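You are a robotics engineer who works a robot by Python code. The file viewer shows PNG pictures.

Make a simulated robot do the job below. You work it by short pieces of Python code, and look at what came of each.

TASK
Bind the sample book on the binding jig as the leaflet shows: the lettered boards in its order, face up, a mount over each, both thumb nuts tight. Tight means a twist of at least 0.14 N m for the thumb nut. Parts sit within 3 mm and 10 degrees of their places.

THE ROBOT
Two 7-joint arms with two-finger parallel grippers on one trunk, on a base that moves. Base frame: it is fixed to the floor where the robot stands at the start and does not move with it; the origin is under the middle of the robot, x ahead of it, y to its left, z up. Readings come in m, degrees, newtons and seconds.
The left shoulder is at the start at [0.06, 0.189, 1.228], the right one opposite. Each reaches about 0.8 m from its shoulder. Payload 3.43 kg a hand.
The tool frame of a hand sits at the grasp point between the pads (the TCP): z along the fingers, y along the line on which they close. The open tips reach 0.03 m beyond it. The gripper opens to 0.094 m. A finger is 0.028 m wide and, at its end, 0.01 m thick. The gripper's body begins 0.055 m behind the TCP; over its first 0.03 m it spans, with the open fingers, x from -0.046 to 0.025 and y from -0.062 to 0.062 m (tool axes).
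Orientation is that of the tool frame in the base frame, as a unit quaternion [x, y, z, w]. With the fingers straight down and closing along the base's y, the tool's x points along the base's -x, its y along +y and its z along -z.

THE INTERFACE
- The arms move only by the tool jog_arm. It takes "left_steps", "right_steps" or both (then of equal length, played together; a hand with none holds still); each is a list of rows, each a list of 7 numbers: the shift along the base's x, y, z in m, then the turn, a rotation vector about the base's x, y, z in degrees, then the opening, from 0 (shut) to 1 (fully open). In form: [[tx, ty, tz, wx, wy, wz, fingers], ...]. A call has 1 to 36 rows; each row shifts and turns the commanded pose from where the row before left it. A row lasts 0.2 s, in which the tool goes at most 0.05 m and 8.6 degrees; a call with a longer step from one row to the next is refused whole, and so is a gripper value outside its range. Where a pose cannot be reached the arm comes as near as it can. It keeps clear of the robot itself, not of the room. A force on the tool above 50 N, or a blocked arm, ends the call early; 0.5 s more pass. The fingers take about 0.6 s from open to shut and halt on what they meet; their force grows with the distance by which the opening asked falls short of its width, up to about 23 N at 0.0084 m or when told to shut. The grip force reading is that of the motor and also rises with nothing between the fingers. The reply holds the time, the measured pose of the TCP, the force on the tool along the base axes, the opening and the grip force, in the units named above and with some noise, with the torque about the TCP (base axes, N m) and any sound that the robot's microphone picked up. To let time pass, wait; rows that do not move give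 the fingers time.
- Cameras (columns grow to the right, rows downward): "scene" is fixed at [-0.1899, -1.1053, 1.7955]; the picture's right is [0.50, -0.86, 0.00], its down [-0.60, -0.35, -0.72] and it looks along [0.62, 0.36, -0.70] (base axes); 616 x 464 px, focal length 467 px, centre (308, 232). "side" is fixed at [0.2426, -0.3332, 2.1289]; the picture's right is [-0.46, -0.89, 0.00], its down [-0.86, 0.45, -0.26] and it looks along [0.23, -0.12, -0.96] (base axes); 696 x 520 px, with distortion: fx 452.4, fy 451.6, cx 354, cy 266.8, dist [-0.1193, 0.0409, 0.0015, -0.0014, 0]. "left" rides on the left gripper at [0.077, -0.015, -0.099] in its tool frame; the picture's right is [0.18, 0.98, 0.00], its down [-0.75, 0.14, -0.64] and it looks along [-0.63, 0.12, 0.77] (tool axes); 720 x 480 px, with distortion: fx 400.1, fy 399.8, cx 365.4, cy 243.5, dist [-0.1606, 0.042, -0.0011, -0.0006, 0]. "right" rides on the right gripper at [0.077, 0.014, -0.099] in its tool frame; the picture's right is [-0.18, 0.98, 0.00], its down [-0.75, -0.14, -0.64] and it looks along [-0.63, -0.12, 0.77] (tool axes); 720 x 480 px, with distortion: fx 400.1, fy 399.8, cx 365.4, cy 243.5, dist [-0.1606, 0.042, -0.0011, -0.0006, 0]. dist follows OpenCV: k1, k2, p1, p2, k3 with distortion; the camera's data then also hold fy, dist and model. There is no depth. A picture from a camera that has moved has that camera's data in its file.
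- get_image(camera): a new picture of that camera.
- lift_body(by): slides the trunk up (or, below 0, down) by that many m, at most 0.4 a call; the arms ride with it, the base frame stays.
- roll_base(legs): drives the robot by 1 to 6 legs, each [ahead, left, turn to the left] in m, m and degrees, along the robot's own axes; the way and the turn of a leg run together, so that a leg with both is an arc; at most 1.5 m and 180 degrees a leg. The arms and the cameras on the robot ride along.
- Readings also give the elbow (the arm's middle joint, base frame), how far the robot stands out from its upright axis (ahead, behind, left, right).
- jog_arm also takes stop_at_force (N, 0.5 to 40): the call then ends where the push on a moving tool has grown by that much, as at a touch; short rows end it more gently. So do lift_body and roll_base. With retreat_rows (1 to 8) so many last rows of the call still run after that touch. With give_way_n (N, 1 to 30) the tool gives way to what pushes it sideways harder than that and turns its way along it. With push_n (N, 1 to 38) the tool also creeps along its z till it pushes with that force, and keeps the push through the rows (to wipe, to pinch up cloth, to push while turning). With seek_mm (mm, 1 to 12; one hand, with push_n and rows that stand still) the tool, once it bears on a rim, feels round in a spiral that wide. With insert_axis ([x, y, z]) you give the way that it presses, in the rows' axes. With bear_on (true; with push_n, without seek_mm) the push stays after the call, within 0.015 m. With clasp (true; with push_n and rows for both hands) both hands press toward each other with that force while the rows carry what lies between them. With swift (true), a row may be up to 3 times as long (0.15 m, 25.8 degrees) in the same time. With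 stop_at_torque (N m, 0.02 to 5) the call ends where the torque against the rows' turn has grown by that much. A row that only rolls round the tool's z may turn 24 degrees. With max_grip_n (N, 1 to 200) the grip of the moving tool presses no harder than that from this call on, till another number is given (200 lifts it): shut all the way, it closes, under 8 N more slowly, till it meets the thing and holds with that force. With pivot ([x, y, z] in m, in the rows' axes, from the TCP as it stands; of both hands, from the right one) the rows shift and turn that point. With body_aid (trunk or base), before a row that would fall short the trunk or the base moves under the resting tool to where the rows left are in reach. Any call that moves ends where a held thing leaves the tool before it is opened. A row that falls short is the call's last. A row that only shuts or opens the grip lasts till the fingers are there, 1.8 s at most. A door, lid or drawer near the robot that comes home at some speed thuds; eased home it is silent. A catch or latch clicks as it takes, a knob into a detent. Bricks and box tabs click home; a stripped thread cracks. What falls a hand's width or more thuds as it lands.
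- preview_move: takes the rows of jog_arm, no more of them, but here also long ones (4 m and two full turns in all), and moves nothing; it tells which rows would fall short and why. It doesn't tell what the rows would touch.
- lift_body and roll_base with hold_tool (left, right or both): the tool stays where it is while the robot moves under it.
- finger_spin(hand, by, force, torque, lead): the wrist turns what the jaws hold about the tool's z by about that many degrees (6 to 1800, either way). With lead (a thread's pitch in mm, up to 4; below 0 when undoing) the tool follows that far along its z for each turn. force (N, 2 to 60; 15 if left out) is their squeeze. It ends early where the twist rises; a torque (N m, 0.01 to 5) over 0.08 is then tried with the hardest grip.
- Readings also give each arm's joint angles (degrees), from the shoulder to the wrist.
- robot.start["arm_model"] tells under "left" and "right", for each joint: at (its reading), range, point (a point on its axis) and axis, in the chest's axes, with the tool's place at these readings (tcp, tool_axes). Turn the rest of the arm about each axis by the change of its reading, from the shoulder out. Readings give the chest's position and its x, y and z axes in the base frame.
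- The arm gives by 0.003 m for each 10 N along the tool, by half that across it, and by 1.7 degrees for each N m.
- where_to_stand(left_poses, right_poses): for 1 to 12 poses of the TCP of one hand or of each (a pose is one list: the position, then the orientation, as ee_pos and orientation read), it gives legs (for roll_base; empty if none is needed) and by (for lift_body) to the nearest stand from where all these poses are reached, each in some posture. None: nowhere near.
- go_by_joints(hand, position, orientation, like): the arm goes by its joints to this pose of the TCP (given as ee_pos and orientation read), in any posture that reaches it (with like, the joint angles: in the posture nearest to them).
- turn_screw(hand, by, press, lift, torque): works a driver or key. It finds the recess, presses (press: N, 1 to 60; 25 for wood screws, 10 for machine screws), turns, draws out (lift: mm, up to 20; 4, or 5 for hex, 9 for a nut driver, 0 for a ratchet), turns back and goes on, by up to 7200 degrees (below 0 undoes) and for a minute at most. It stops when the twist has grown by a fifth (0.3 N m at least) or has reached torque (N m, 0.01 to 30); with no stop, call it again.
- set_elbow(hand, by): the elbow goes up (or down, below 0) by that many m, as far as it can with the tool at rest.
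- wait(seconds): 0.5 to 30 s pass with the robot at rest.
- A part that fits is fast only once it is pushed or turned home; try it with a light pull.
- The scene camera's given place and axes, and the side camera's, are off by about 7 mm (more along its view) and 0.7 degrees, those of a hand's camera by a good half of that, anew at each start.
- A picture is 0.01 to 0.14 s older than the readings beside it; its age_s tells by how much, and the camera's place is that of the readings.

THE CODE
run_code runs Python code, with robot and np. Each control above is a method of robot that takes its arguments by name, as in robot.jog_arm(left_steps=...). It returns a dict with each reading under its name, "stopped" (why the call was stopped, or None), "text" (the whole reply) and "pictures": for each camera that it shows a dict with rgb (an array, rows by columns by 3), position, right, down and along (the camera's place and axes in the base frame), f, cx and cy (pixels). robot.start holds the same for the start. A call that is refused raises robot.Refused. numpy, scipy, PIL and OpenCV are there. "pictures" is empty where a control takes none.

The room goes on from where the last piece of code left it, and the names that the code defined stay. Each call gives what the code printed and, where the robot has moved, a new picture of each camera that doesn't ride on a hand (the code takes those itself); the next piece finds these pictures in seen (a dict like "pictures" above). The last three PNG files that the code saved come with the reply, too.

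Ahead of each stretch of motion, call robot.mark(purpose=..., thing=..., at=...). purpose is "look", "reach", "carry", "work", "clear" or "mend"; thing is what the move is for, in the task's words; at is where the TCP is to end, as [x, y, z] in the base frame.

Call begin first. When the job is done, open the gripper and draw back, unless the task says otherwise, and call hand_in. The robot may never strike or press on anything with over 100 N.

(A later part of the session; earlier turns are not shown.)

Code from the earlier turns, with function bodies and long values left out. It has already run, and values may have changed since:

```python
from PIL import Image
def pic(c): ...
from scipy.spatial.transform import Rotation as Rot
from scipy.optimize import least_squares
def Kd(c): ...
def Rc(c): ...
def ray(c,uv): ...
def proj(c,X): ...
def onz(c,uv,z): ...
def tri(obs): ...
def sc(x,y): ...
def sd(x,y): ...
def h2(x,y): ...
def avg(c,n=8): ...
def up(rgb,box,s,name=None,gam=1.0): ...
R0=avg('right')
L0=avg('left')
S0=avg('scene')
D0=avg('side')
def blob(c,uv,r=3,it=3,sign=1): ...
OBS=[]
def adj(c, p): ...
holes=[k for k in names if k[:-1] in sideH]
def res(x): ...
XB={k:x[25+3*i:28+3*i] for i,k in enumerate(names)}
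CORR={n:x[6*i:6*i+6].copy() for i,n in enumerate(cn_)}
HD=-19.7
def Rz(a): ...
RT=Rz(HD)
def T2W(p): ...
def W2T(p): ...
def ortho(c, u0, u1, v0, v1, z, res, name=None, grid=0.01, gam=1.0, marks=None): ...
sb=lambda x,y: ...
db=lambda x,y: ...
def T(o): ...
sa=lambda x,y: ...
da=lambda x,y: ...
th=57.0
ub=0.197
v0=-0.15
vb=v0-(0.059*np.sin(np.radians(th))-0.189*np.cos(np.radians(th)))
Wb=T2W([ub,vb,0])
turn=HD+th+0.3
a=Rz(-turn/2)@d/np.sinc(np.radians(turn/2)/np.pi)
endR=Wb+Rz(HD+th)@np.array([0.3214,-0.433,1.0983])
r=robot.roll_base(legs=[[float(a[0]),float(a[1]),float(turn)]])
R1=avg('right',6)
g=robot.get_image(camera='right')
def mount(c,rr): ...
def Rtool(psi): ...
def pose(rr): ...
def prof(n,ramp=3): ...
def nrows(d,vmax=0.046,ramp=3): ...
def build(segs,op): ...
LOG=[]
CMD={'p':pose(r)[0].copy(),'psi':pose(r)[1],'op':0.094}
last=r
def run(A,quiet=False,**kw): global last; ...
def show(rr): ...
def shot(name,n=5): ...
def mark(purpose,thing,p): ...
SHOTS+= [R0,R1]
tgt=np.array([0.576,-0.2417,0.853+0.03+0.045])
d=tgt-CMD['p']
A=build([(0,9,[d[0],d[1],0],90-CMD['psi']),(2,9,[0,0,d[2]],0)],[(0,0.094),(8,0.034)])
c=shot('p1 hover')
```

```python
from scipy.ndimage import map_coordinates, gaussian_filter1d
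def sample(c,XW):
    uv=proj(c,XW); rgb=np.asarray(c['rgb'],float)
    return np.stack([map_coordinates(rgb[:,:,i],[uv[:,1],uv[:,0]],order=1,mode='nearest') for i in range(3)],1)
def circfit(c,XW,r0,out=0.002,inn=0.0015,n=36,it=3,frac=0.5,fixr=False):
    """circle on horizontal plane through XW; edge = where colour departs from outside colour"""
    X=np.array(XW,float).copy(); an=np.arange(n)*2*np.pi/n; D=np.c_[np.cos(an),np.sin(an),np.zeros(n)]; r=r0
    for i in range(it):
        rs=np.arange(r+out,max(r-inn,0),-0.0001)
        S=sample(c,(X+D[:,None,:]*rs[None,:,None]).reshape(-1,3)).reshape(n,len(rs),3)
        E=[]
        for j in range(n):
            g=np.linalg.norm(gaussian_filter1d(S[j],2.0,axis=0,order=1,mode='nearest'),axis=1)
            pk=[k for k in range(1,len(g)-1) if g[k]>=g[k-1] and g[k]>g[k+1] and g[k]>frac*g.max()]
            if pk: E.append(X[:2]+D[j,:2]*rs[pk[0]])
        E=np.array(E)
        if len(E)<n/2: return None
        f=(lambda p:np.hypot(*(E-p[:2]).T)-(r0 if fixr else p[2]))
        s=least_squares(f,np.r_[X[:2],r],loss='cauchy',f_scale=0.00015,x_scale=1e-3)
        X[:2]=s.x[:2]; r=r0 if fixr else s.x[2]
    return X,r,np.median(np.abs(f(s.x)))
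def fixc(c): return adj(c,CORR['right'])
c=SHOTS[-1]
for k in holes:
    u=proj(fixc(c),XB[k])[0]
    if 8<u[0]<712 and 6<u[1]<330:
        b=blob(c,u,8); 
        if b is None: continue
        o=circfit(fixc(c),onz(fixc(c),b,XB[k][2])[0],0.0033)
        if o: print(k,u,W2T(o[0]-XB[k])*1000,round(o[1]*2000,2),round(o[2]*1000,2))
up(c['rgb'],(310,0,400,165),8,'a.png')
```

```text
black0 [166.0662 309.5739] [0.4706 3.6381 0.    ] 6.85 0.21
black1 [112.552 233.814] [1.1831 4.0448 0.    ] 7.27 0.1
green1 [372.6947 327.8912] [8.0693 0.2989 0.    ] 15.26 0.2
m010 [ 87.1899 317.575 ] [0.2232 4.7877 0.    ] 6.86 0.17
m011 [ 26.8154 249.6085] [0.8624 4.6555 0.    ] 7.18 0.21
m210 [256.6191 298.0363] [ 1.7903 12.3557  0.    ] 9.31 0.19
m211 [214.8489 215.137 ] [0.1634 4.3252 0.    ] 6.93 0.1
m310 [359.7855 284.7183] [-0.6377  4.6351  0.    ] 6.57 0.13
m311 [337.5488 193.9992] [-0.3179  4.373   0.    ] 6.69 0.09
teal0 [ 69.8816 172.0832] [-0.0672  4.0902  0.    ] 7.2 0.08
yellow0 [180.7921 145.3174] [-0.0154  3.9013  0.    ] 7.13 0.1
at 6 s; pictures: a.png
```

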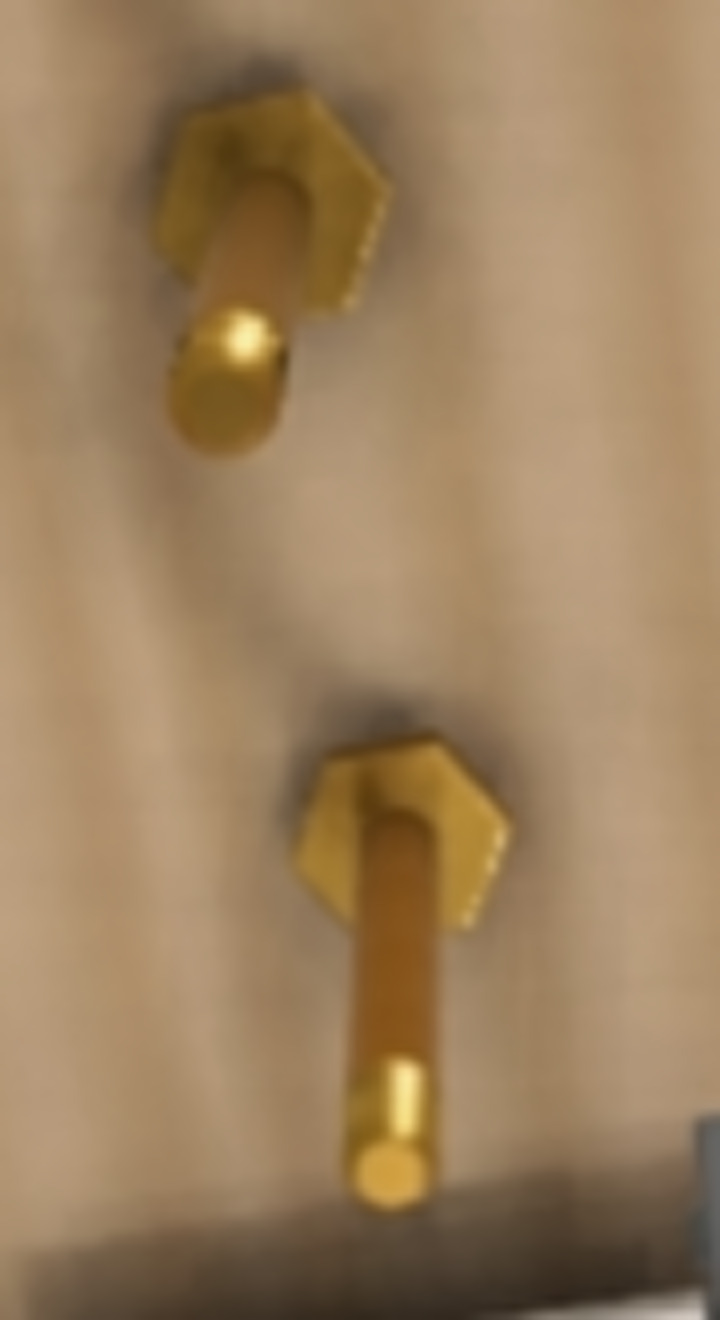

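```python
VIEWS={'side':D0,'scene':S0,'left':L0}
for c in SHOTS: VIEWS[c['name']]=c
OB=[(('R0' if cn=='right' else cn),k,u,(0.3 if k in holes else 0.8)) for cn,k,u in OBS]
def addholes(c,keys,rpx=None):
    for k in keys:
        u=proj(fixc(c),XB[k])[0]
        dist=np.linalg.norm(XB[k]-c['position']); rp=400*0.0035/dist
        b=blob(c,u,rp+2.5)
        if b is None: continue
        o=circfit(fixc(c),onz(fixc(c),b,XB[k][2])[0],0.0035)
        if o and 0.003<o[1]<0.0042: OB.append((c['name'],k,proj(fixc(c),o[0])[0],0.3)); print(c['name'],k,np.round(W2T(o[0]-XB[k])*1000,1),round(o[1]*2000,2),round(o[2]*1000,2))
addholes(R1,['black0','brown0','brown1','green0','grey0','grey1','m000','m001','m010','m011'])
addholes(SHOTS[-1],['black0','black1','m010','m011','m211','m310','m311','teal0','yellow0'])
z8=lambda x,y:np.array((310+x/8-.5,y/8-.5))
OB+=[('p1 hover','p1tip',z8(392,1175),0.4),('p1 hover','p2tip',z8(222,400),0.4),('p1 hover','p1base',z8(402,845),0.4),('p1 hover','p2base',z8(271,211),0.4)]
from scipy.sparse import lil_matrix
DEV={}
def BA(verbose=True,sp=0.0006,sr=0.08,planes=None):
    global XB,CORR,DEV,ZH
    vs=sorted({o[0] for o in OB}); shots=[v for v in vs if v not in('side','scene','left')]
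    nm=sorted({o[1] for o in OB}); ci={n:i for i,n in enumerate(['side','scene','left','right'])}
    si={n:25+6*i for i,n in enumerate(shots)}; b=25+6*len(shots); pi={k:b+3*i for i,k in enumerate(nm)}
    grp={v:[o for o in OB if o[0]==v] for v in vs}
    pre={v:(np.array([pi[o[1]] for o in g]),np.array([o[2] for o in g]),np.array([o[3] for o in g])) for v,g in grp.items()}
    hi=np.array([pi[k]+2 for k in nm if k in holes])
    def cam(x,v):
        if v in ci: return adj(VIEWS[v],x[6*ci[v]:6*ci[v]+6])
        return adj(VIEWS[v],x[18:24]+x[si[v]:si[v]+6])
    def res(x):
        r=[]
        for v in vs:
            I,U,S=pre[v]; r.append(((proj(cam(x,v),x[I[:,None]+np.arange(3)])-U)/S[:,None]).ravel())
        for n,i in ci.items():
            s=1 if i<2 else .55
            r+= [x[6*i:6*i+3]/(np.array([.004,.004,.008])*s),x[6*i+3:6*i+6]/np.radians(.45*s)]
        for v in shots: r+=[x[si[v]:si[v]+3]/sp,x[si[v]+3:si[v]+6]/np.radians(sr)]
        r.append((x[hi]-x[24])/0.0001)
        return np.concatenate(r)
    x0=np.zeros(b+3*len(nm))
    for n,i in ci.items(): x0[6*i:6*i+6]=CORR[n]
    x0[24]=XB['grey0'][2]
    for v in shots: x0[si[v]:si[v]+6]=DEV.get(v,np.zeros(6))
    for k in nm:
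        if k not in XB: XB[k]=tri([(cam(x0,o[0]),o[2]) for o in OB if o[1]==k])[0]
        x0[pi[k]:pi[k]+3]=XB[k]
    s=least_squares(res,x0,loss='soft_l1',f_scale=1.5,x_scale=0.001,max_nfev=25); x=s.x
    cov=np.linalg.inv(s.jac.T@s.jac); sg=np.sqrt(np.diag(cov))
    for n,i in ci.items(): CORR[n]=x[6*i:6*i+6].copy()
    for v in shots: DEV[v]=x[si[v]:si[v]+6].copy()
    for k in nm: XB[k]=x[pi[k]:pi[k]+3].copy()
    ZH=x[24]
    if verbose:
        print('cost',round(s.cost,1),'n',len(OB),'zh',round(ZH,4),'+-',round(sg[24],4))
        print('right',CORR['right'][:3]*1000,np.degrees(CORR['right'][3:]),'+-',sg[18:21]*1000,np.degrees(sg[21:24]))
        for v in shots:
            I,U,S=pre[v]; e=proj(cam(x,v),x[I[:,None]+np.arange(3)])-U
            print(' ',v,np.round(W2T(Rc(VIEWS[v])@DEV[v][:3])*1000,2),np.round(np.degrees(DEV[v][3:]),2),'rms',round(np.sqrt((e**2).mean()),2))
    return {k:sg[pi[k]:pi[k]+3] for k in nm}
SG=BA()
for k in('p1tip','p1base','p2tip','p2base','sL','sR','grey0','grey1','nut1','w1','trayFR'): print(k,W2T(XB[k])*1000,SG[k]*1000)
def camT(c):
    # camera-derived TCP, by the nominal mount
    Rt=Rc(c)@RM.T; Rl=RT.T@Rt
    return W2T(np.array(c['position'])-Rt@PM),np.degrees(np.arctan2(-Rl[1,0],-Rl[0,0])),np.degrees(Rl[:2,2])
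PM=np.mean([mount(c,c['rr'])[0] for c in SHOTS],0); RM=Rot.from_matrix([mount(c,c['rr'])[1] for c in SHOTS]).mean().as_matrix()
print(PM,RM)
for c in SHOTS: print(camT(c),pose(c['rr']))
```

```text
R1 black0 [-0.4  0.2  0. ] 6.76 0.11
R1 brown0 [-1.3  0.6  0. ] 6.01 0.11
R1 brown1 [-1.3  0.5  0. ] 6.47 0.14
R1 green0 [-0.5  0.4  0. ] 6.79 0.11
R1 grey0 [-0.9  0.6  0. ] 6.49 0.11
R1 grey1 [-0.3  1.   0. ] 6.82 0.1
R1 m001 [-1.2  0.8  0. ] 6.12 0.11
R1 m010 [-1.3  1.4  0. ] 6.13 0.19
R1 m011 [-0.3  1.6  0. ] 6.53 0.13
p1 hover black0 [0.4 3.6 0. ] 6.88 0.2
p1 hover black1 [1.2 4.1 0. ] 7.26 0.09
p1 hover m010 [0.2 4.8 0. ] 6.81 0.18
p1 hover m011 [0.8 4.6 0. ] 7.22 0.24
p1 hover m211 [0.2 4.3 0. ] 6.93 0.1
p1 hover m310 [-0.6  4.6  0. ] 6.57 0.13
p1 hover m311 [-0.3  4.4  0. ] 6.68 0.09
p1 hover teal0 [-0.1  4.1  0. ] 7.2 0.08
p1 hover yellow0 [-0.   3.9  0. ] 7.13 0.1
cost 20.2 n 135 zh 0.8145 +- 0.0026
right [ 3.9366  0.435  -3.933 ] [-0.023   0.1067 -0.0927] +- [1.0606 1.6276 2.0955] [0.1177 0.1257 0.109 ]
  R0 [ 0.12  0.16 -0.01] [ 0.01  0.   -0.01] rms 0.24
  R1 [-0.03  0.08  0.3 ] [-0.02 -0.    0.03] rms 0.05
  p1 hover [-0.01 -0.2  -0.23] [ 0.01  0.01 -0.03] rms 0.06
p1tip [ 572.8296 -239.1601  858.7851] [1.1351 1.2297 3.2323]
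p1base [ 572.5573 -240.2558  807.5586] [1.0845 1.1177 3.2157]
p2tip [ 573.0981 -283.7605  856.9995] [1.0546 1.0259 3.0619]
p2base [ 572.5722 -284.4406  808.0285] [1.0626 1.0361 3.2554]
sL [677.1968 278.5272 810.9643] [3.2024 2.9735 4.0149]
sR [679.3366 194.4619 811.5746] [3.2162 2.702  4.0965]
grey0 [683.3611  39.2679 814.4876] [1.222  1.1233 2.6187]
grey1 [684.6617 -44.8394 814.4859] [1.1527 1.061  2.6194]
nut1 [ 573.466  -416.1332  814.6913] [1.6181 1.638  3.6437]
w1 [ 572.9501 -328.0901  812.6873] [1.9831 1.4096 4.1279]
trayFR [ 533.865  -489.1826  801.7527] [1.4711 1.7933 3.5031]
[ 0.0773  0.0139 -0.0994] [[-0.1842 -0.7527 -0.6321]
 [ 0.9829 -0.1409 -0.1187]
 [ 0.0003 -0.6431  0.7658]]
(array([ 0.4495, -0.2992,  1.0991]), np.float64(19.65502166694841), array([-0.0938, -0.0266])) (array([ 0.4486, -0.2993,  1.0983]), np.float64(19.7), array([-0.1079, -0.0386]))
(array([ 0.7381, -0.0628,  1.0986]), np.float64(57.10500587606764), array([-0.2306, -0.1029])) (array([ 0.7386, -0.0619,  1.0989]), np.float64(57.04130594666701), array([-0.1798, -0.1423]))
(array([ 0.5726, -0.2428,  0.9287]), np.float64(89.89119106938816), array([-0.1274, -0.3039])) (array([ 0.5728, -0.2429,  0.9291]), np.float64(89.9098591029145), array([-0.1982, -0.281 ]))
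at 6 s; pictures: none, as the robot has not moved
```

```python
a=np.hstack([up(R1['rgb'],(195,155,275,265),8,gam=0.7),up(R1['rgb'],(455,110,535,220),8,gam=0.7)]);Image.fromarray(a).save('a.png')
a=up(SHOTS[-1]['rgb'],(260,125,450,255),8,'b.png',gam=0.7)
```

```text
at 6 s; pictures: a.png, b.png
```

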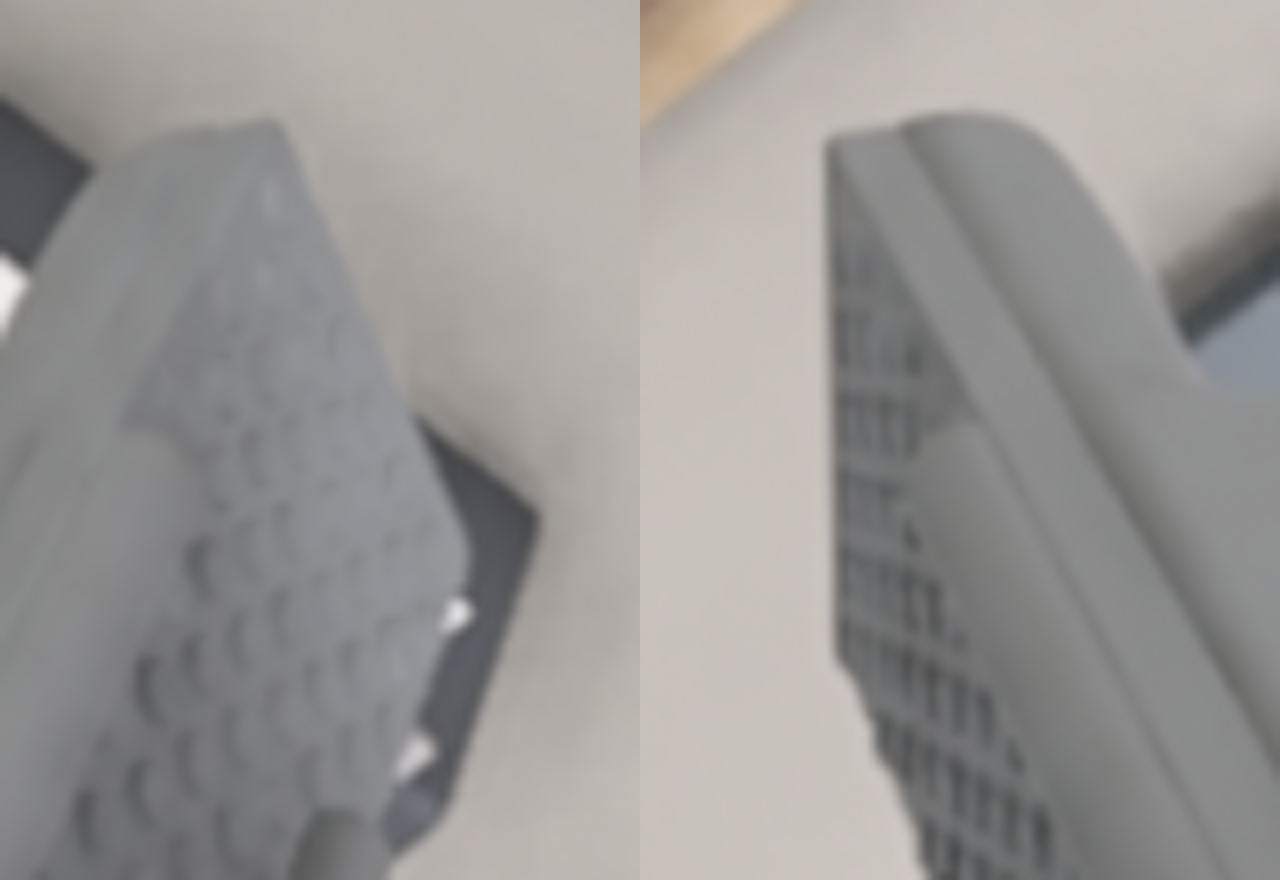

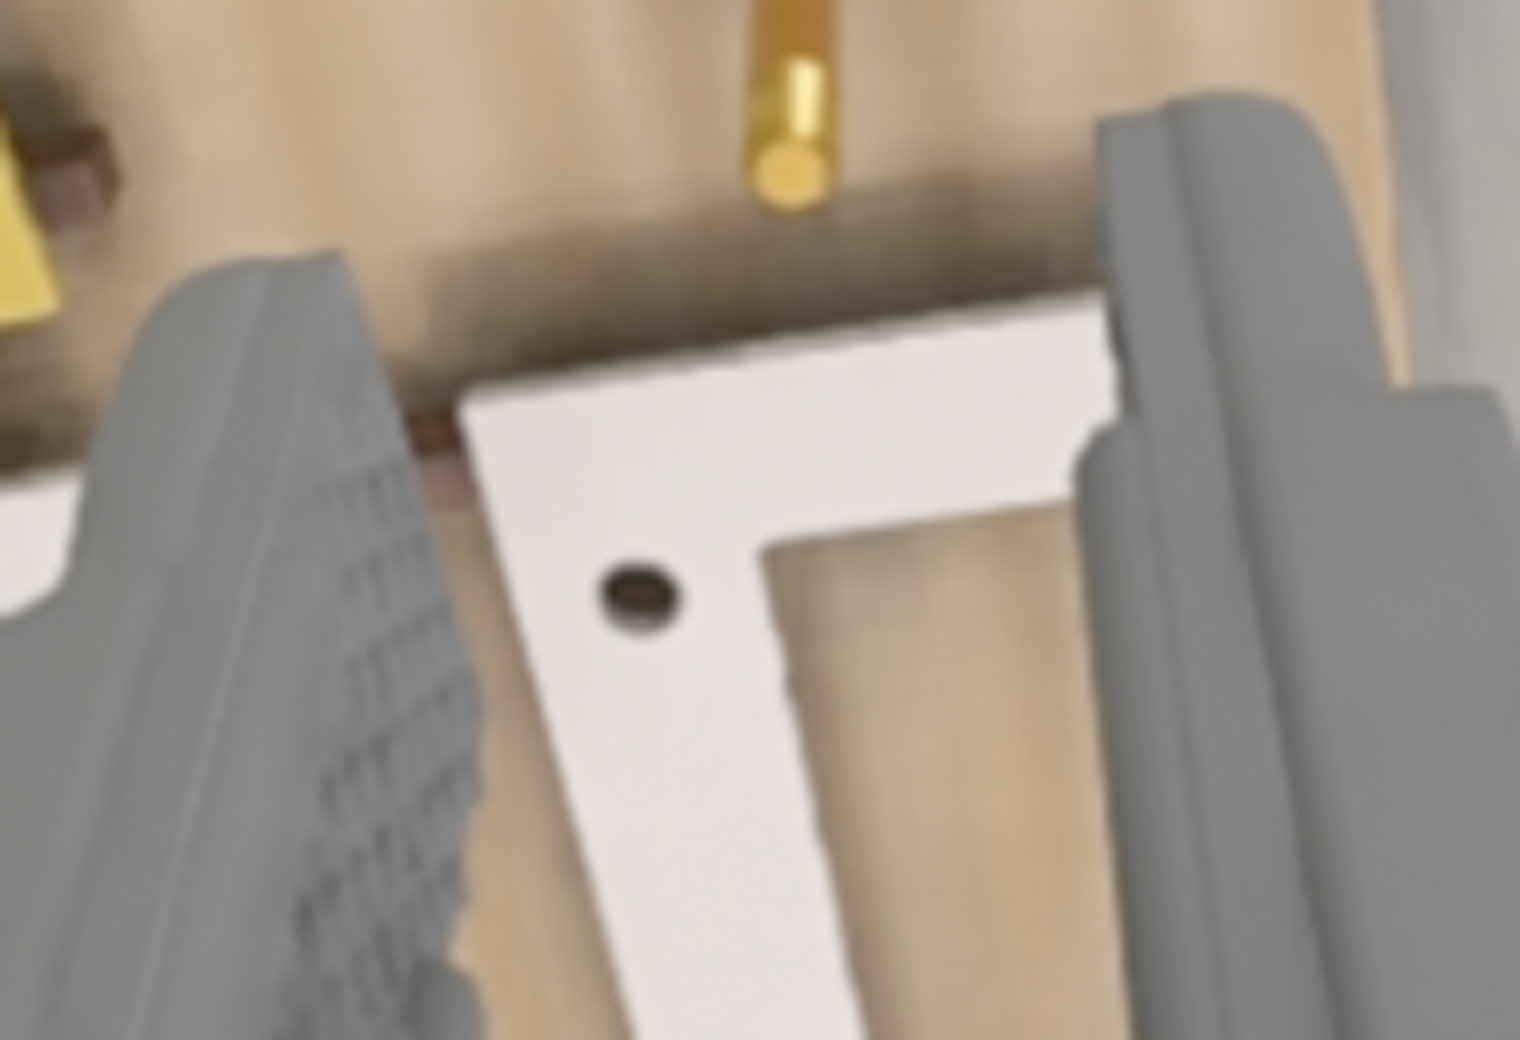

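```python
def toolcam(corr=None):
    c={'position':PM.copy(),'right':RM[:,0],'down':RM[:,1],'along':RM[:,2],'f':400.1,'fy':399.8,'cx':365.4,'cy':243.5,'dist':np.array([-0.1606,0.042,-0.0011,-0.0006,0])}
    return adj(c,CORR['right'] if corr is None else corr)
f8=lambda x0,y0,x,y:np.array((x0+x/8-.5,y0+y/8-.5))
FO=[(-1,0,.094,f8(195,155,279,117)),(-1,1,.094,f8(195,155,474,552)),(1,0,.094,f8(455,110,824-640,138)),(1,1,.094,f8(455,110,835-640,660)),
(-1,0,.034,f8(260,125,343,250)),(-1,1,.034,f8(260,125,488,705)),(1,0,.034,f8(260,125,1097,120))]
def fres(p,corr):
    c=toolcam(corr)
    return np.concatenate([proj(c,[p[j],p[4]+s*(o/2+p[3]),p[2]])[0]-u for s,j,o,u in FO])
for corr in(np.zeros(6),CORR['right']):
    s=least_squares(fres,[.013,-.013,.03,0,0],args=(corr,),x_scale=1e-3); print(s.x*1000,np.round(s.fun,1))
```

```text
[ 11.8775 -15.8949  37.0827   1.0169  -4.7186] [ 0.2  0.3  0.2  1.  -0.1 -0.  -0.1 -2.1 -0.1 -0.1  0.1  1.2 -0.2 -0.2]
[ 13.2275 -14.5623  33.7269   0.9991  -0.1996] [ 0.2  0.   0.1  0.8  0.   0.2 -0.2 -1.8  0.  -0.2  0.   1.2 -0.1 -0.1]
at 6 s; pictures: none, as the robot has not moved
```

```python
import inspect
FP=np.array([0.0139,0.0337,0.001])
def BA(verbose=True,sp=0.0003,sr=0.04,show_last=4):
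    global XB,CORR,DEV,ZH,FP
    vs=sorted({o[0] for o in OB}); shots=[v for v in VIEWS if v in vs and v not in('side','scene','left')]
    nm=sorted({o[1] for o in OB}); ci={n:i for i,n in enumerate(['side','scene','left','right'])}
    si={n:28+6*i for i,n in enumerate(shots)}; b=28+6*len(shots); pi={k:b+3*i for i,k in enumerate(nm)}
    grp={v:[o for o in OB if o[0]==v] for v in vs}
    pre={v:(np.array([pi[o[1]] for o in g]),np.array([o[2] for o in g]),np.array([o[3] for o in g])) for v,g in grp.items()}
    hi=np.array([pi[k]+2 for k in nm if k in holes])
    vert=[(pi[a],pi[b_]) for a,b_ in VERT if a in pi and b_ in pi]
    same=[(pi[a],pi[b_]) for a,b_ in SAMEZ if a in pi and b_ in pi]
    FU=np.array([f[3] for f in FO]); FS=np.array([0.3 if f[1]==0 else 0.9 for f in FO])[:,None]
    def cam(x,v):
        if v in ci: return adj(VIEWS[v],x[6*ci[v]:6*ci[v]+6])
        return adj(VIEWS[v],x[18:24]+x[si[v]:si[v]+6])
    def res(x):
        r=[]
        for v in vs:
            I,U,S=pre[v]; r.append(((proj(cam(x,v),x[I[:,None]+np.arange(3)])-U)/S[:,None]).ravel())
        for n,i in ci.items():
            s=1 if i<2 else .55
            r+= [x[6*i:6*i+3]/(np.array([.004,.004,.008])*s),x[6*i+3:6*i+6]/np.radians(.45*s)]
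        for v in shots: r+=[x[si[v]:si[v]+3]/sp,x[si[v]+3:si[v]+6]/np.radians(sr)]
        r.append((x[hi]-x[24])/0.0001)
        r.append(((proj(toolcam(x[18:24]),[[x[25]*(1-2*j),s*(o/2+x[27]),x[26]] for s,j,o,u in FO])-FU)/FS).ravel())
        r.append([(x[26]-0.030)/0.002])
        for a,b_ in vert: r.append((x[a:a+2]-x[b_:b_+2])/0.0001)
        for a,b_ in same: r.append([(x[a+2]-x[b_+2])/0.0001])
        return np.concatenate(r)
    x0=np.zeros(b+3*len(nm))
    for n,i in ci.items(): x0[6*i:6*i+6]=CORR[n]
    x0[24]=XB['grey0'][2]; x0[25:28]=FP
    for v in shots: x0[si[v]:si[v]+6]=DEV.get(v,np.zeros(6))
    for k in nm:
        if k not in XB: XB[k]=tri([(cam(x0,o[0]),o[2]) for o in OB if o[1]==k])[0]
        x0[pi[k]:pi[k]+3]=XB[k]
    s=least_squares(res,x0,loss='soft_l1',f_scale=1.5,x_scale=0.001,max_nfev=15); x=s.x
    cov=np.linalg.pinv(s.jac.T@s.jac); sg=np.sqrt(np.diag(cov))
    for n,i in ci.items(): CORR[n]=x[6*i:6*i+6].copy()
    for v in shots: DEV[v]=x[si[v]:si[v]+6].copy()
    for k in nm: XB[k]=x[pi[k]:pi[k]+3].copy()
    ZH=x[24]; FP=x[25:28].copy()
    if verbose:
        print('cost',round(s.cost,1),'n',len(OB),'zh',round(ZH,4),'+-',round(sg[24],4),'finger',FP*1000)
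        print('right',np.round(CORR['right'][:3]*1000,2),np.round(np.degrees(CORR['right'][3:]),3),'+-',np.round(sg[18:21]*1000,2),np.round(np.degrees(sg[21:24]),2))
        for v in shots[-show_last:]:
            I,U,S=pre[v]; e=proj(cam(x,v),x[I[:,None]+np.arange(3)])-U
            print(' ',v,np.round(W2T(Rc(VIEWS[v])@DEV[v][:3])*1000,2),np.round(np.degrees(DEV[v][3:]),2),'rms',round(np.sqrt((e**2).mean()),2))
    return {k:sg[pi[k]:pi[k]+3] for k in nm}
VERT=[('p1tip','p1base'),('p2tip','p2base')]; SAMEZ=[('p1tip','p2tip'),('p1base','p2base'),('sL','sR'),('w1','w2'),('nut1','nut2')]
OB=[(v,k,u,(s*3 if k.endswith('tip') and v in('scene','R0') else s)) for v,k,u,s in OB]
SG=BA()
for k in('p1tip','p1base','p2tip','p2base','sL','sR','grey0','grey1','nut1','w1','trayFR'): print(k,W2T(XB[k])*1000,SG[k]*1000)
def here(c=None):
    c=c or pic('right'); a=camT(c); b=pose(last)
    return 0.7*a[0]+0.3*b[0],0.7*a[1]+0.3*b[1],0.7*a[2]+0.3*b[2]
tp=W2T(XB['p1tip']); tgt=tp+[0,0,-0.022+FP[1]]
p,psi,tl=here(); d=tgt-p; print(tgt,d)
assert np.abs(d[:2]).max()<0.006 and -0.075<d[2]<-0.04
A=build([(0,3,[d[0],d[1],0],90-psi,[-tl[1],tl[0],0]),(0,5,[0,0,d[2]],0)],[(0,0.032),(4,0.016)])
A=np.vstack([A,[0,0,0,0,0,0,0]])
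mark('reach','first post',tgt)
run(A); c=shot('p1 grip'); up(c['rgb'],(0,0,720,480),2,'a.png'); print(camT(c))
```

```text
cost 23.9 n 135 zh 0.8168 +- 0.0018 finger [13.7651 31.3033  0.955 ]
right [ 4.1   1.48 -5.85] [-0.024  0.081 -0.086] +- [0.23 1.12 1.37] [0.08 0.08 0.06]
  R0 [ 0.11 -0.    0.01] [-0.01 -0.01 -0.01] rms 0.34
  R1 [0.01 0.03 0.14] [-0.01 -0.    0.01] rms 0.06
  p1 hover [-0.1  -0.01 -0.14] [ 0.01  0.01 -0.01] rms 0.08
p1tip [ 572.3268 -240.3111  863.0177] [0.4822 0.5704 2.1031]
p1base [ 572.3217 -240.3262  809.6281] [0.4826 0.5669 2.2399]
p2tip [ 572.3608 -284.6853  863.0109] [0.4314 0.3956 2.1043]
p2base [ 572.3538 -284.6565  809.6335] [0.4331 0.3981 2.24  ]
sL [676.863  277.4962 813.6024] [2.504  2.308  2.8906]
sR [679.2966 194.0918 813.6028] [2.4327 2.0277 2.8906]
grey0 [683.0999  38.6845 816.8105] [0.5898 0.624  1.8311]
grey1 [684.395  -45.3424 816.8098] [0.552  0.5332 1.8317]
nut1 [ 572.9352 -416.3746  817.284 ] [1.1233 1.0857 2.537 ]
w1 [ 572.9083 -328.3781  814.2961] [1.388  0.9602 2.8037]
trayFR [ 533.4778 -489.4801  803.9357] [1.02   1.381  2.9921]
[ 0.5723 -0.2403  0.8723] [-0.0003  0.0025 -0.0565]
t 7.8 stop None | p [ 574.0776 -239.9238  871.8   ] psi 89.91 tilt [-0.06  0.32] | cmd [ 575.6737 -239.1563  871.5304] 90.10 | F [ 0.5 -0.7  0.8] op 0.0046 gf 23.4
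    ["right joints allow a turn about the tool's z of: [280.0, -50.0]"]
(array([ 0.5744, -0.2413,  0.872 ]), np.float64(89.89105363502505), array([-0.0527,  0.3896]))
at 8 s; pictures: scene, side, a.png
```

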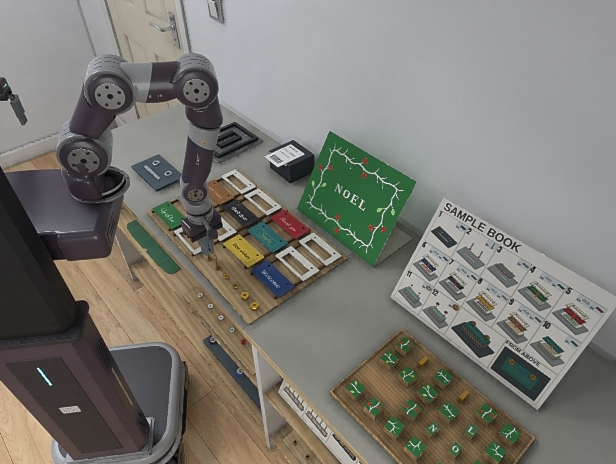

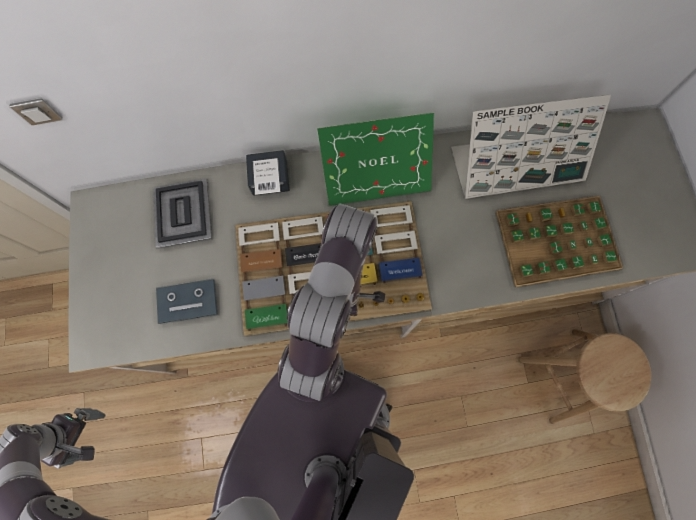

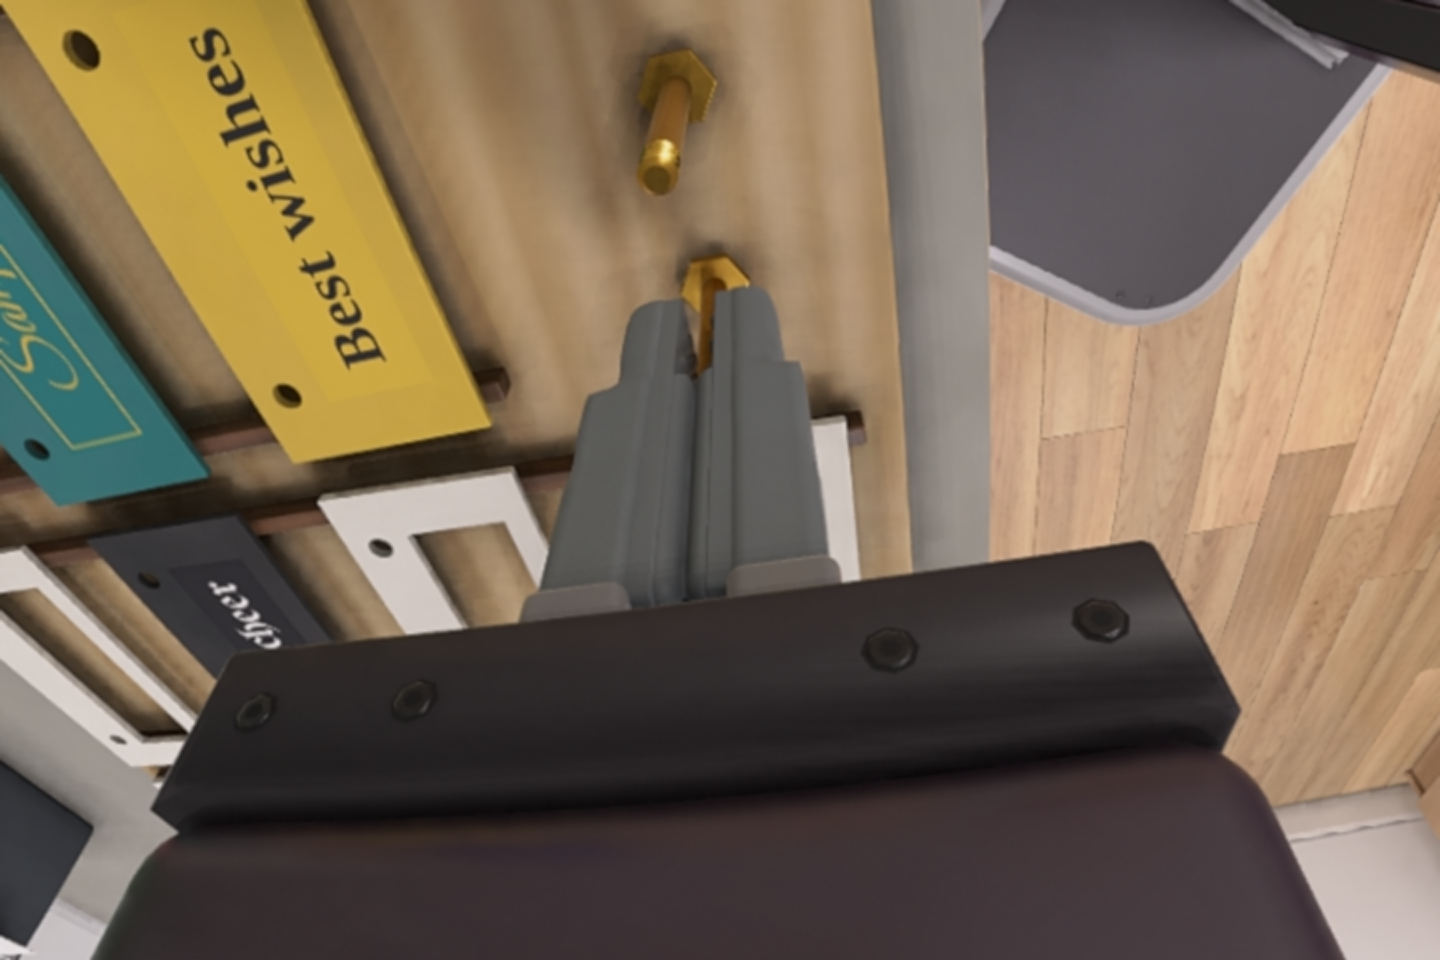

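```python
c=SHOTS[-1];VIEWS[c['name']]=c
def addholes(c,keys,quiet=False):
    VIEWS[c['name']]=c; cc=fixc(c)
    for k in keys:
        dist=np.linalg.norm(XB[k]-c['position']); u=proj(cc,XB[k])[0]
        if not(10<u[0]<710 and 10<u[1]<470): continue
        o=circfit(cc,XB[k],0.0035,frac=0.4)
        ok=bool(o and 0.003<o[1]<0.004 and o[2]<0.0002)
        if ok: OB.append((c['name'],k,proj(cc,o[0])[0],0.35))
        if o and not quiet: print(ok,k,np.round(W2T(o[0]-XB[k])*1000,1),round(o[1]*2000,2),round(o[2]*1000,2))
addholes(c,['yellow0','yellow1','teal0','m211','black1','m010'])
up(c['rgb'],(300,15,400,200),7,'a.png',gam=0.8)
```

```text
True yellow0 [ 1.3 -0.5  0. ] 7.27 0.09
True yellow1 [ 0.9 -0.9  0. ] 7.32 0.01
True teal0 [ 1.8 -0.5  0. ] 7.25 0.08
True m211 [ 1.5 -0.3  0. ] 7.06 0.07
True black1 [ 1.9 -0.2  0. ] 7.31 0.08
True m010 [2.7 0.5 0. ] 6.77 0.14
at 8 s; pictures: a.png
```

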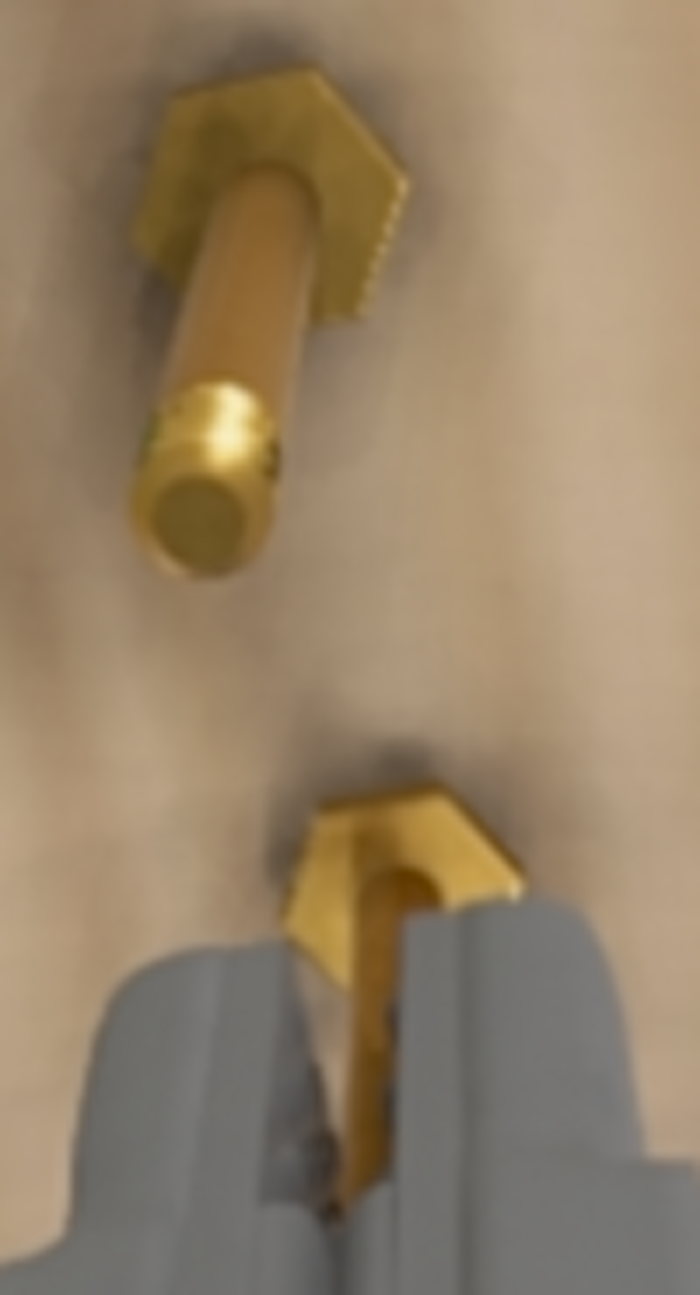

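```python
f7=lambda x,y:np.array((300+x/7-.5,15+y/7-.5))
hex2=[f7(172,96),f7(315,70),f7(409,184),f7(362,316),None,f7(130,238)]
hex1=[f7(316,812),f7(440,788),f7(527,888),None,f7(352,1000),f7(278,925)]
def hexfit(cam,pts,z,frame=W2T):
    I=[i for i,p in enumerate(pts) if p is not None]
    X=frame(onz(cam,[pts[i] for i in I],z))[:,:2]
    best=None
    for sg in(1,-1):
        an=sg*np.radians(60)*np.array(I); Z=X[:,0]+1j*X[:,1]; M=np.c_[np.ones(len(I)),np.exp(1j*an)]
        s,res_,_,_=np.linalg.lstsq(M,Z,rcond=None); e=np.abs(M@s-Z).max()
        if best is None or e<best[3]: best=(np.array([s[0].real,s[0].imag,z]),abs(s[1]),(np.degrees(np.angle(s[1]))+30)%60-30,e)
    return best
h=hexfit(fixc(c),hex2,XB['p2base'][2]);print(h)
OB+=[(c['name'],'p2base',proj(fixc(c),T2W(h[0]))[0],0.3),(c['name'],'p2tip',f7(199,522),0.3)]
SG=BA()
for k in('p1tip','p1base','p2tip','p2base','sL','sR','grey0','grey1','nut1','w1','trayFR'): print(k,W2T(XB[k])*1000,SG[k]*1000)
def bcam(c): return adj(c,CORR['right']+DEV.get(c['name'],0))
print(hexfit(bcam(c),hex2,XB['p2base'][2]));h1=hexfit(bcam(c),hex1,XB['p2base'][2]);print(h1)
def w2tool(c,XW):
    cc=bcam(c); tc=toolcam(); return tc['position']+((np.array(XW)-cc['position'])@Rc(cc))@Rc(tc).T
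HEAD=w2tool(c,T2W(h1[0]));print('head in tool',HEAD*1000)
print(circfit(bcam(c),XB['p2tip'],0.0017,out=0.0003,inn=0.0005))
```

```text
(array([ 0.5733, -0.2852,  0.8096]), np.float64(0.00805584820832846), np.float64(-0.6793244655210344), np.float64(0.0001207068086362428))
cost 28.8 n 143 zh 0.8168 +- 0.0018 finger [13.6929 31.3198  0.8866]
right [ 4.08  1.51 -5.47] [-0.002  0.089 -0.096] +- [0.21 1.11 1.37] [0.07 0.07 0.06]
  R0 [ 0.18 -0.06  0.08] [-0.02 -0.02  0.  ] rms 0.37
  R1 [ 0.05 -0.05  0.17] [-0.01 -0.01  0.01] rms 0.07
  p1 hover [ 0.09 -0.15 -0.05] [ 0.01 -0.01 -0.01] rms 0.09
  p1 grip [-0.49  0.37 -0.25] [0.   0.06 0.  ] rms 0.08
p1tip [ 572.5916 -240.411   863.1328] [0.4479 0.5178 1.9769]
p1base [ 572.589  -240.4218  809.634 ] [0.4503 0.5181 2.1482]
p2tip [ 572.6465 -284.6942  863.1284] [0.397  0.3629 1.9755]
p2base [ 572.6561 -284.6777  809.638 ] [0.3943 0.364  2.1486]
sL [677.0648 277.2938 813.4147] [2.4978 2.3028 2.8345]
sR [679.5036 193.9145 813.415 ] [2.4246 2.0229 2.8346]
grey0 [683.2577  38.4994 816.7699] [0.5751 0.6081 1.7908]
grey1 [684.5661 -45.4668 816.7691] [0.5355 0.5204 1.7914]
nut1 [ 573.1535 -416.4003  817.2287] [1.1111 1.0597 2.5151]
w1 [ 573.1215 -328.436   814.2417] [1.3794 0.9426 2.78  ]
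trayFR [ 533.7156 -489.4852  803.8848] [1.0038 1.3515 2.9731]
(array([ 0.5727, -0.2847,  0.8096]), np.float64(0.008028930649304123), np.float64(-0.6339342650486302), np.float64(0.00011927757025745705))
(array([ 0.574 , -0.2408,  0.8096]), np.float64(0.008136117341713541), np.float64(-1.5984052707110052), np.float64(0.000491227901843414))
head in tool [ 0.2841 -0.3275 62.1106]
(array([ 0.4432, -0.461 ,  0.8631]), np.float64(0.0019138213713587786), np.float64(2.5101317281674813e-05))
at 8 s; pictures: none, as the robot has not moved
```

```python
def goto_segs(d,dpsi=0,lift=0.0,nl=4,lag=2,nd=4,lead=2,drot=(0,0,0),vmax=0.046):
    """lift, travel, descend; blended"""
    n=max(nrows(np.hypot(d[0],d[1]),vmax),nrows(abs(dpsi),8.0),3)
    segs=[]
    if lift>0: segs.append((0,nl,[0,0,lift],0))
    else: lag=0
    segs.append((lag,n,[d[0],d[1],0],dpsi,list(drot)))
    segs.append((max(lag+n-lead,0),nd,[0,0,d[2]-lift],0))
    return segs,max(lag+n-lead,0)+nd
def chk(A):
    m=np.linalg.norm(A[:,:3],axis=1).max(); assert m<=0.05 and np.linalg.norm(A[:,3:6],axis=1).max()<=8.6 and len(A)<=36,(m,len(A))
    t=robot.preview_move(right_steps=np.round(A,6).tolist())['text']; assert t.startswith('every row is in reach'),t
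p,psi,tl=here(); tgt=np.array([0.677,0.2773,0.9014]); d=tgt-p
segs,N=goto_segs(d,90-psi,lift=0.05,nl=4,lag=2,nd=4,lead=3)
A=build(segs,[(0,0)]); chk(A); print(len(A),np.round(W2T(np.cumsum(A[:,:3],0))*1000)[[0,1,2,3,4,-4,-3,-2,-1]])
mark('carry','first post to the left socket',[0.677,0.2773,0.87])
run(A); c=shot('sL hover'); up(c['rgb'],(0,0,720,480),2,'a.png'); print(camT(c),last['right_joint angles'],last['chest position'])
```

```text
17 [[  0.   0.   5.]
 [  0.   0.  25.]
 [  2.   8.  45.]
 [  7.  36.  50.]
 [ 16.  79.  50.]
 [ 95. 482.  48.]
 [101. 510.  40.]
 [103. 518.  32.]
 [103. 518.  29.]]
t 12.2 stop None | p [675.7239 279.2263 902.3   ] psi 90.42 tilt [0.13 0.19] | cmd [678.36   279.0528 900.9818] 90.21 | F [ 0.6 -0.1 -1.3] op 0.0046 gf 23.0
    ["right joints allow a turn about the tool's z of: [200.0, -130.0]"]
(array([0.6767, 0.2786, 0.9021]), np.float64(90.36947062486927), array([-0.0087,  0.0957])) [0.9, 65.4, 13.5, 59.5, 0.1, 41.3, -34.3] [0.1563, -0.1571, 1.2252]
at 12 s; pictures: scene, side, a.png
```

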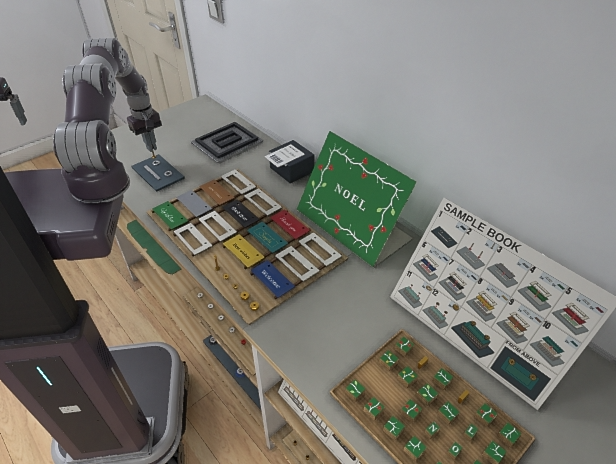

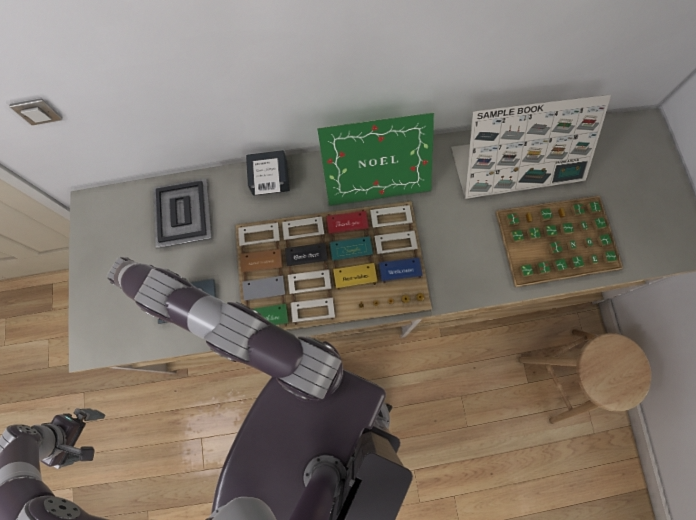

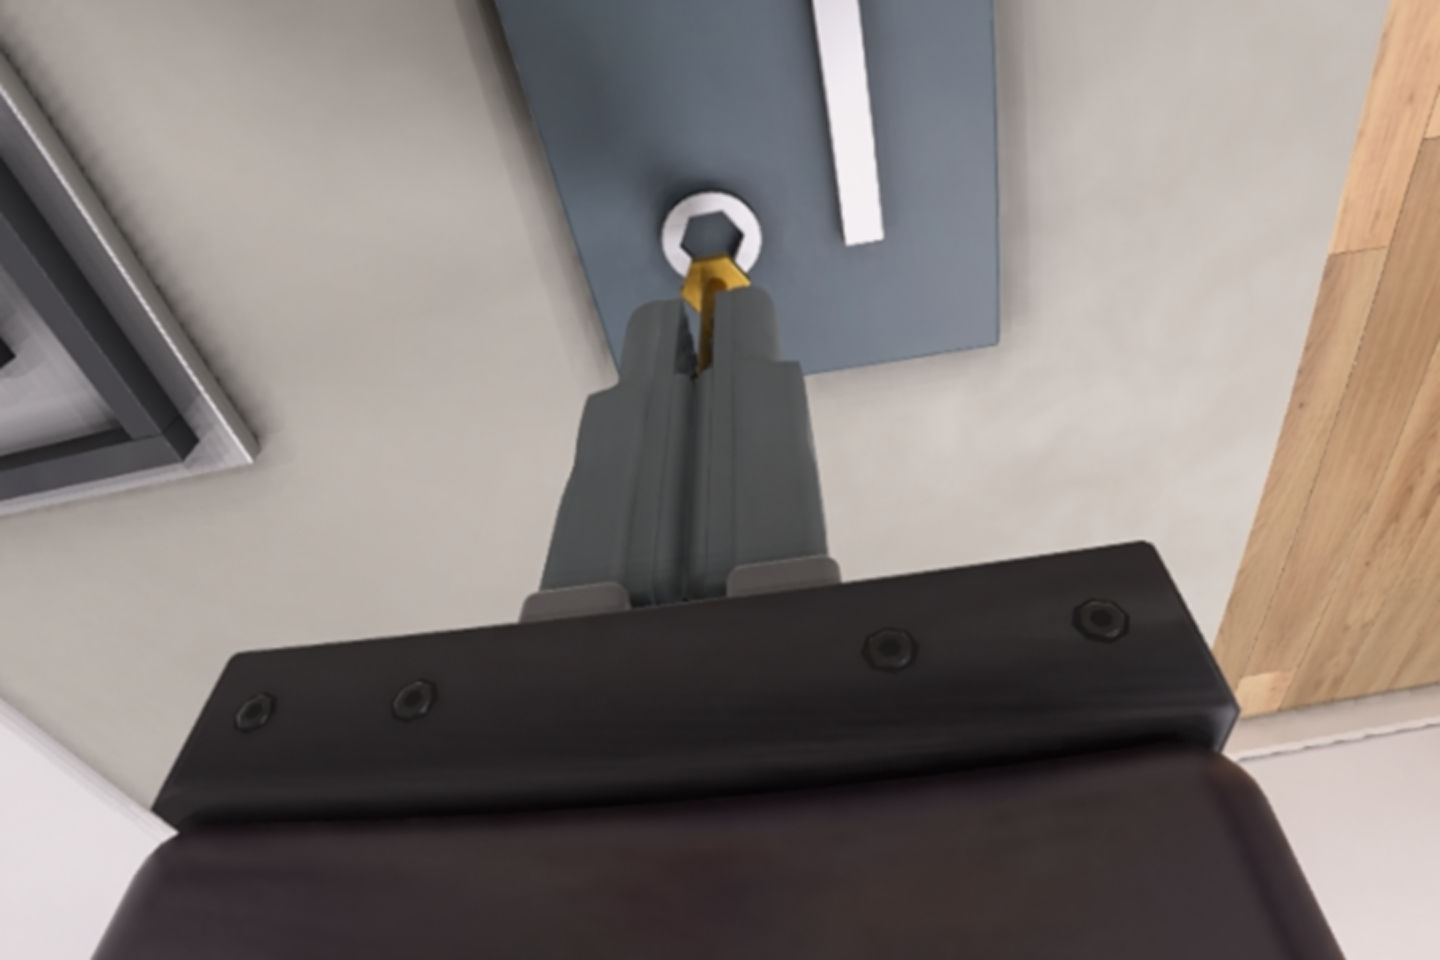

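```python
up(c['rgb'],(315,85,400,170),14,'a.png',gam=0.9)
print(circfit(fixc(c),XB['sL'],0.013,out=0.003,inn=0.002))
o=circfit(fixc(c),XB['sL'],0.013,out=0.003,inn=0.002);print(W2T(o[0])*1000)
```

```text
(array([0.732 , 0.0332, 0.8134]), np.float64(0.012516613922289872), np.float64(5.096881038180439e-05))
[677.9329 277.9863 813.4147]
at 12 s; pictures: a.png
```

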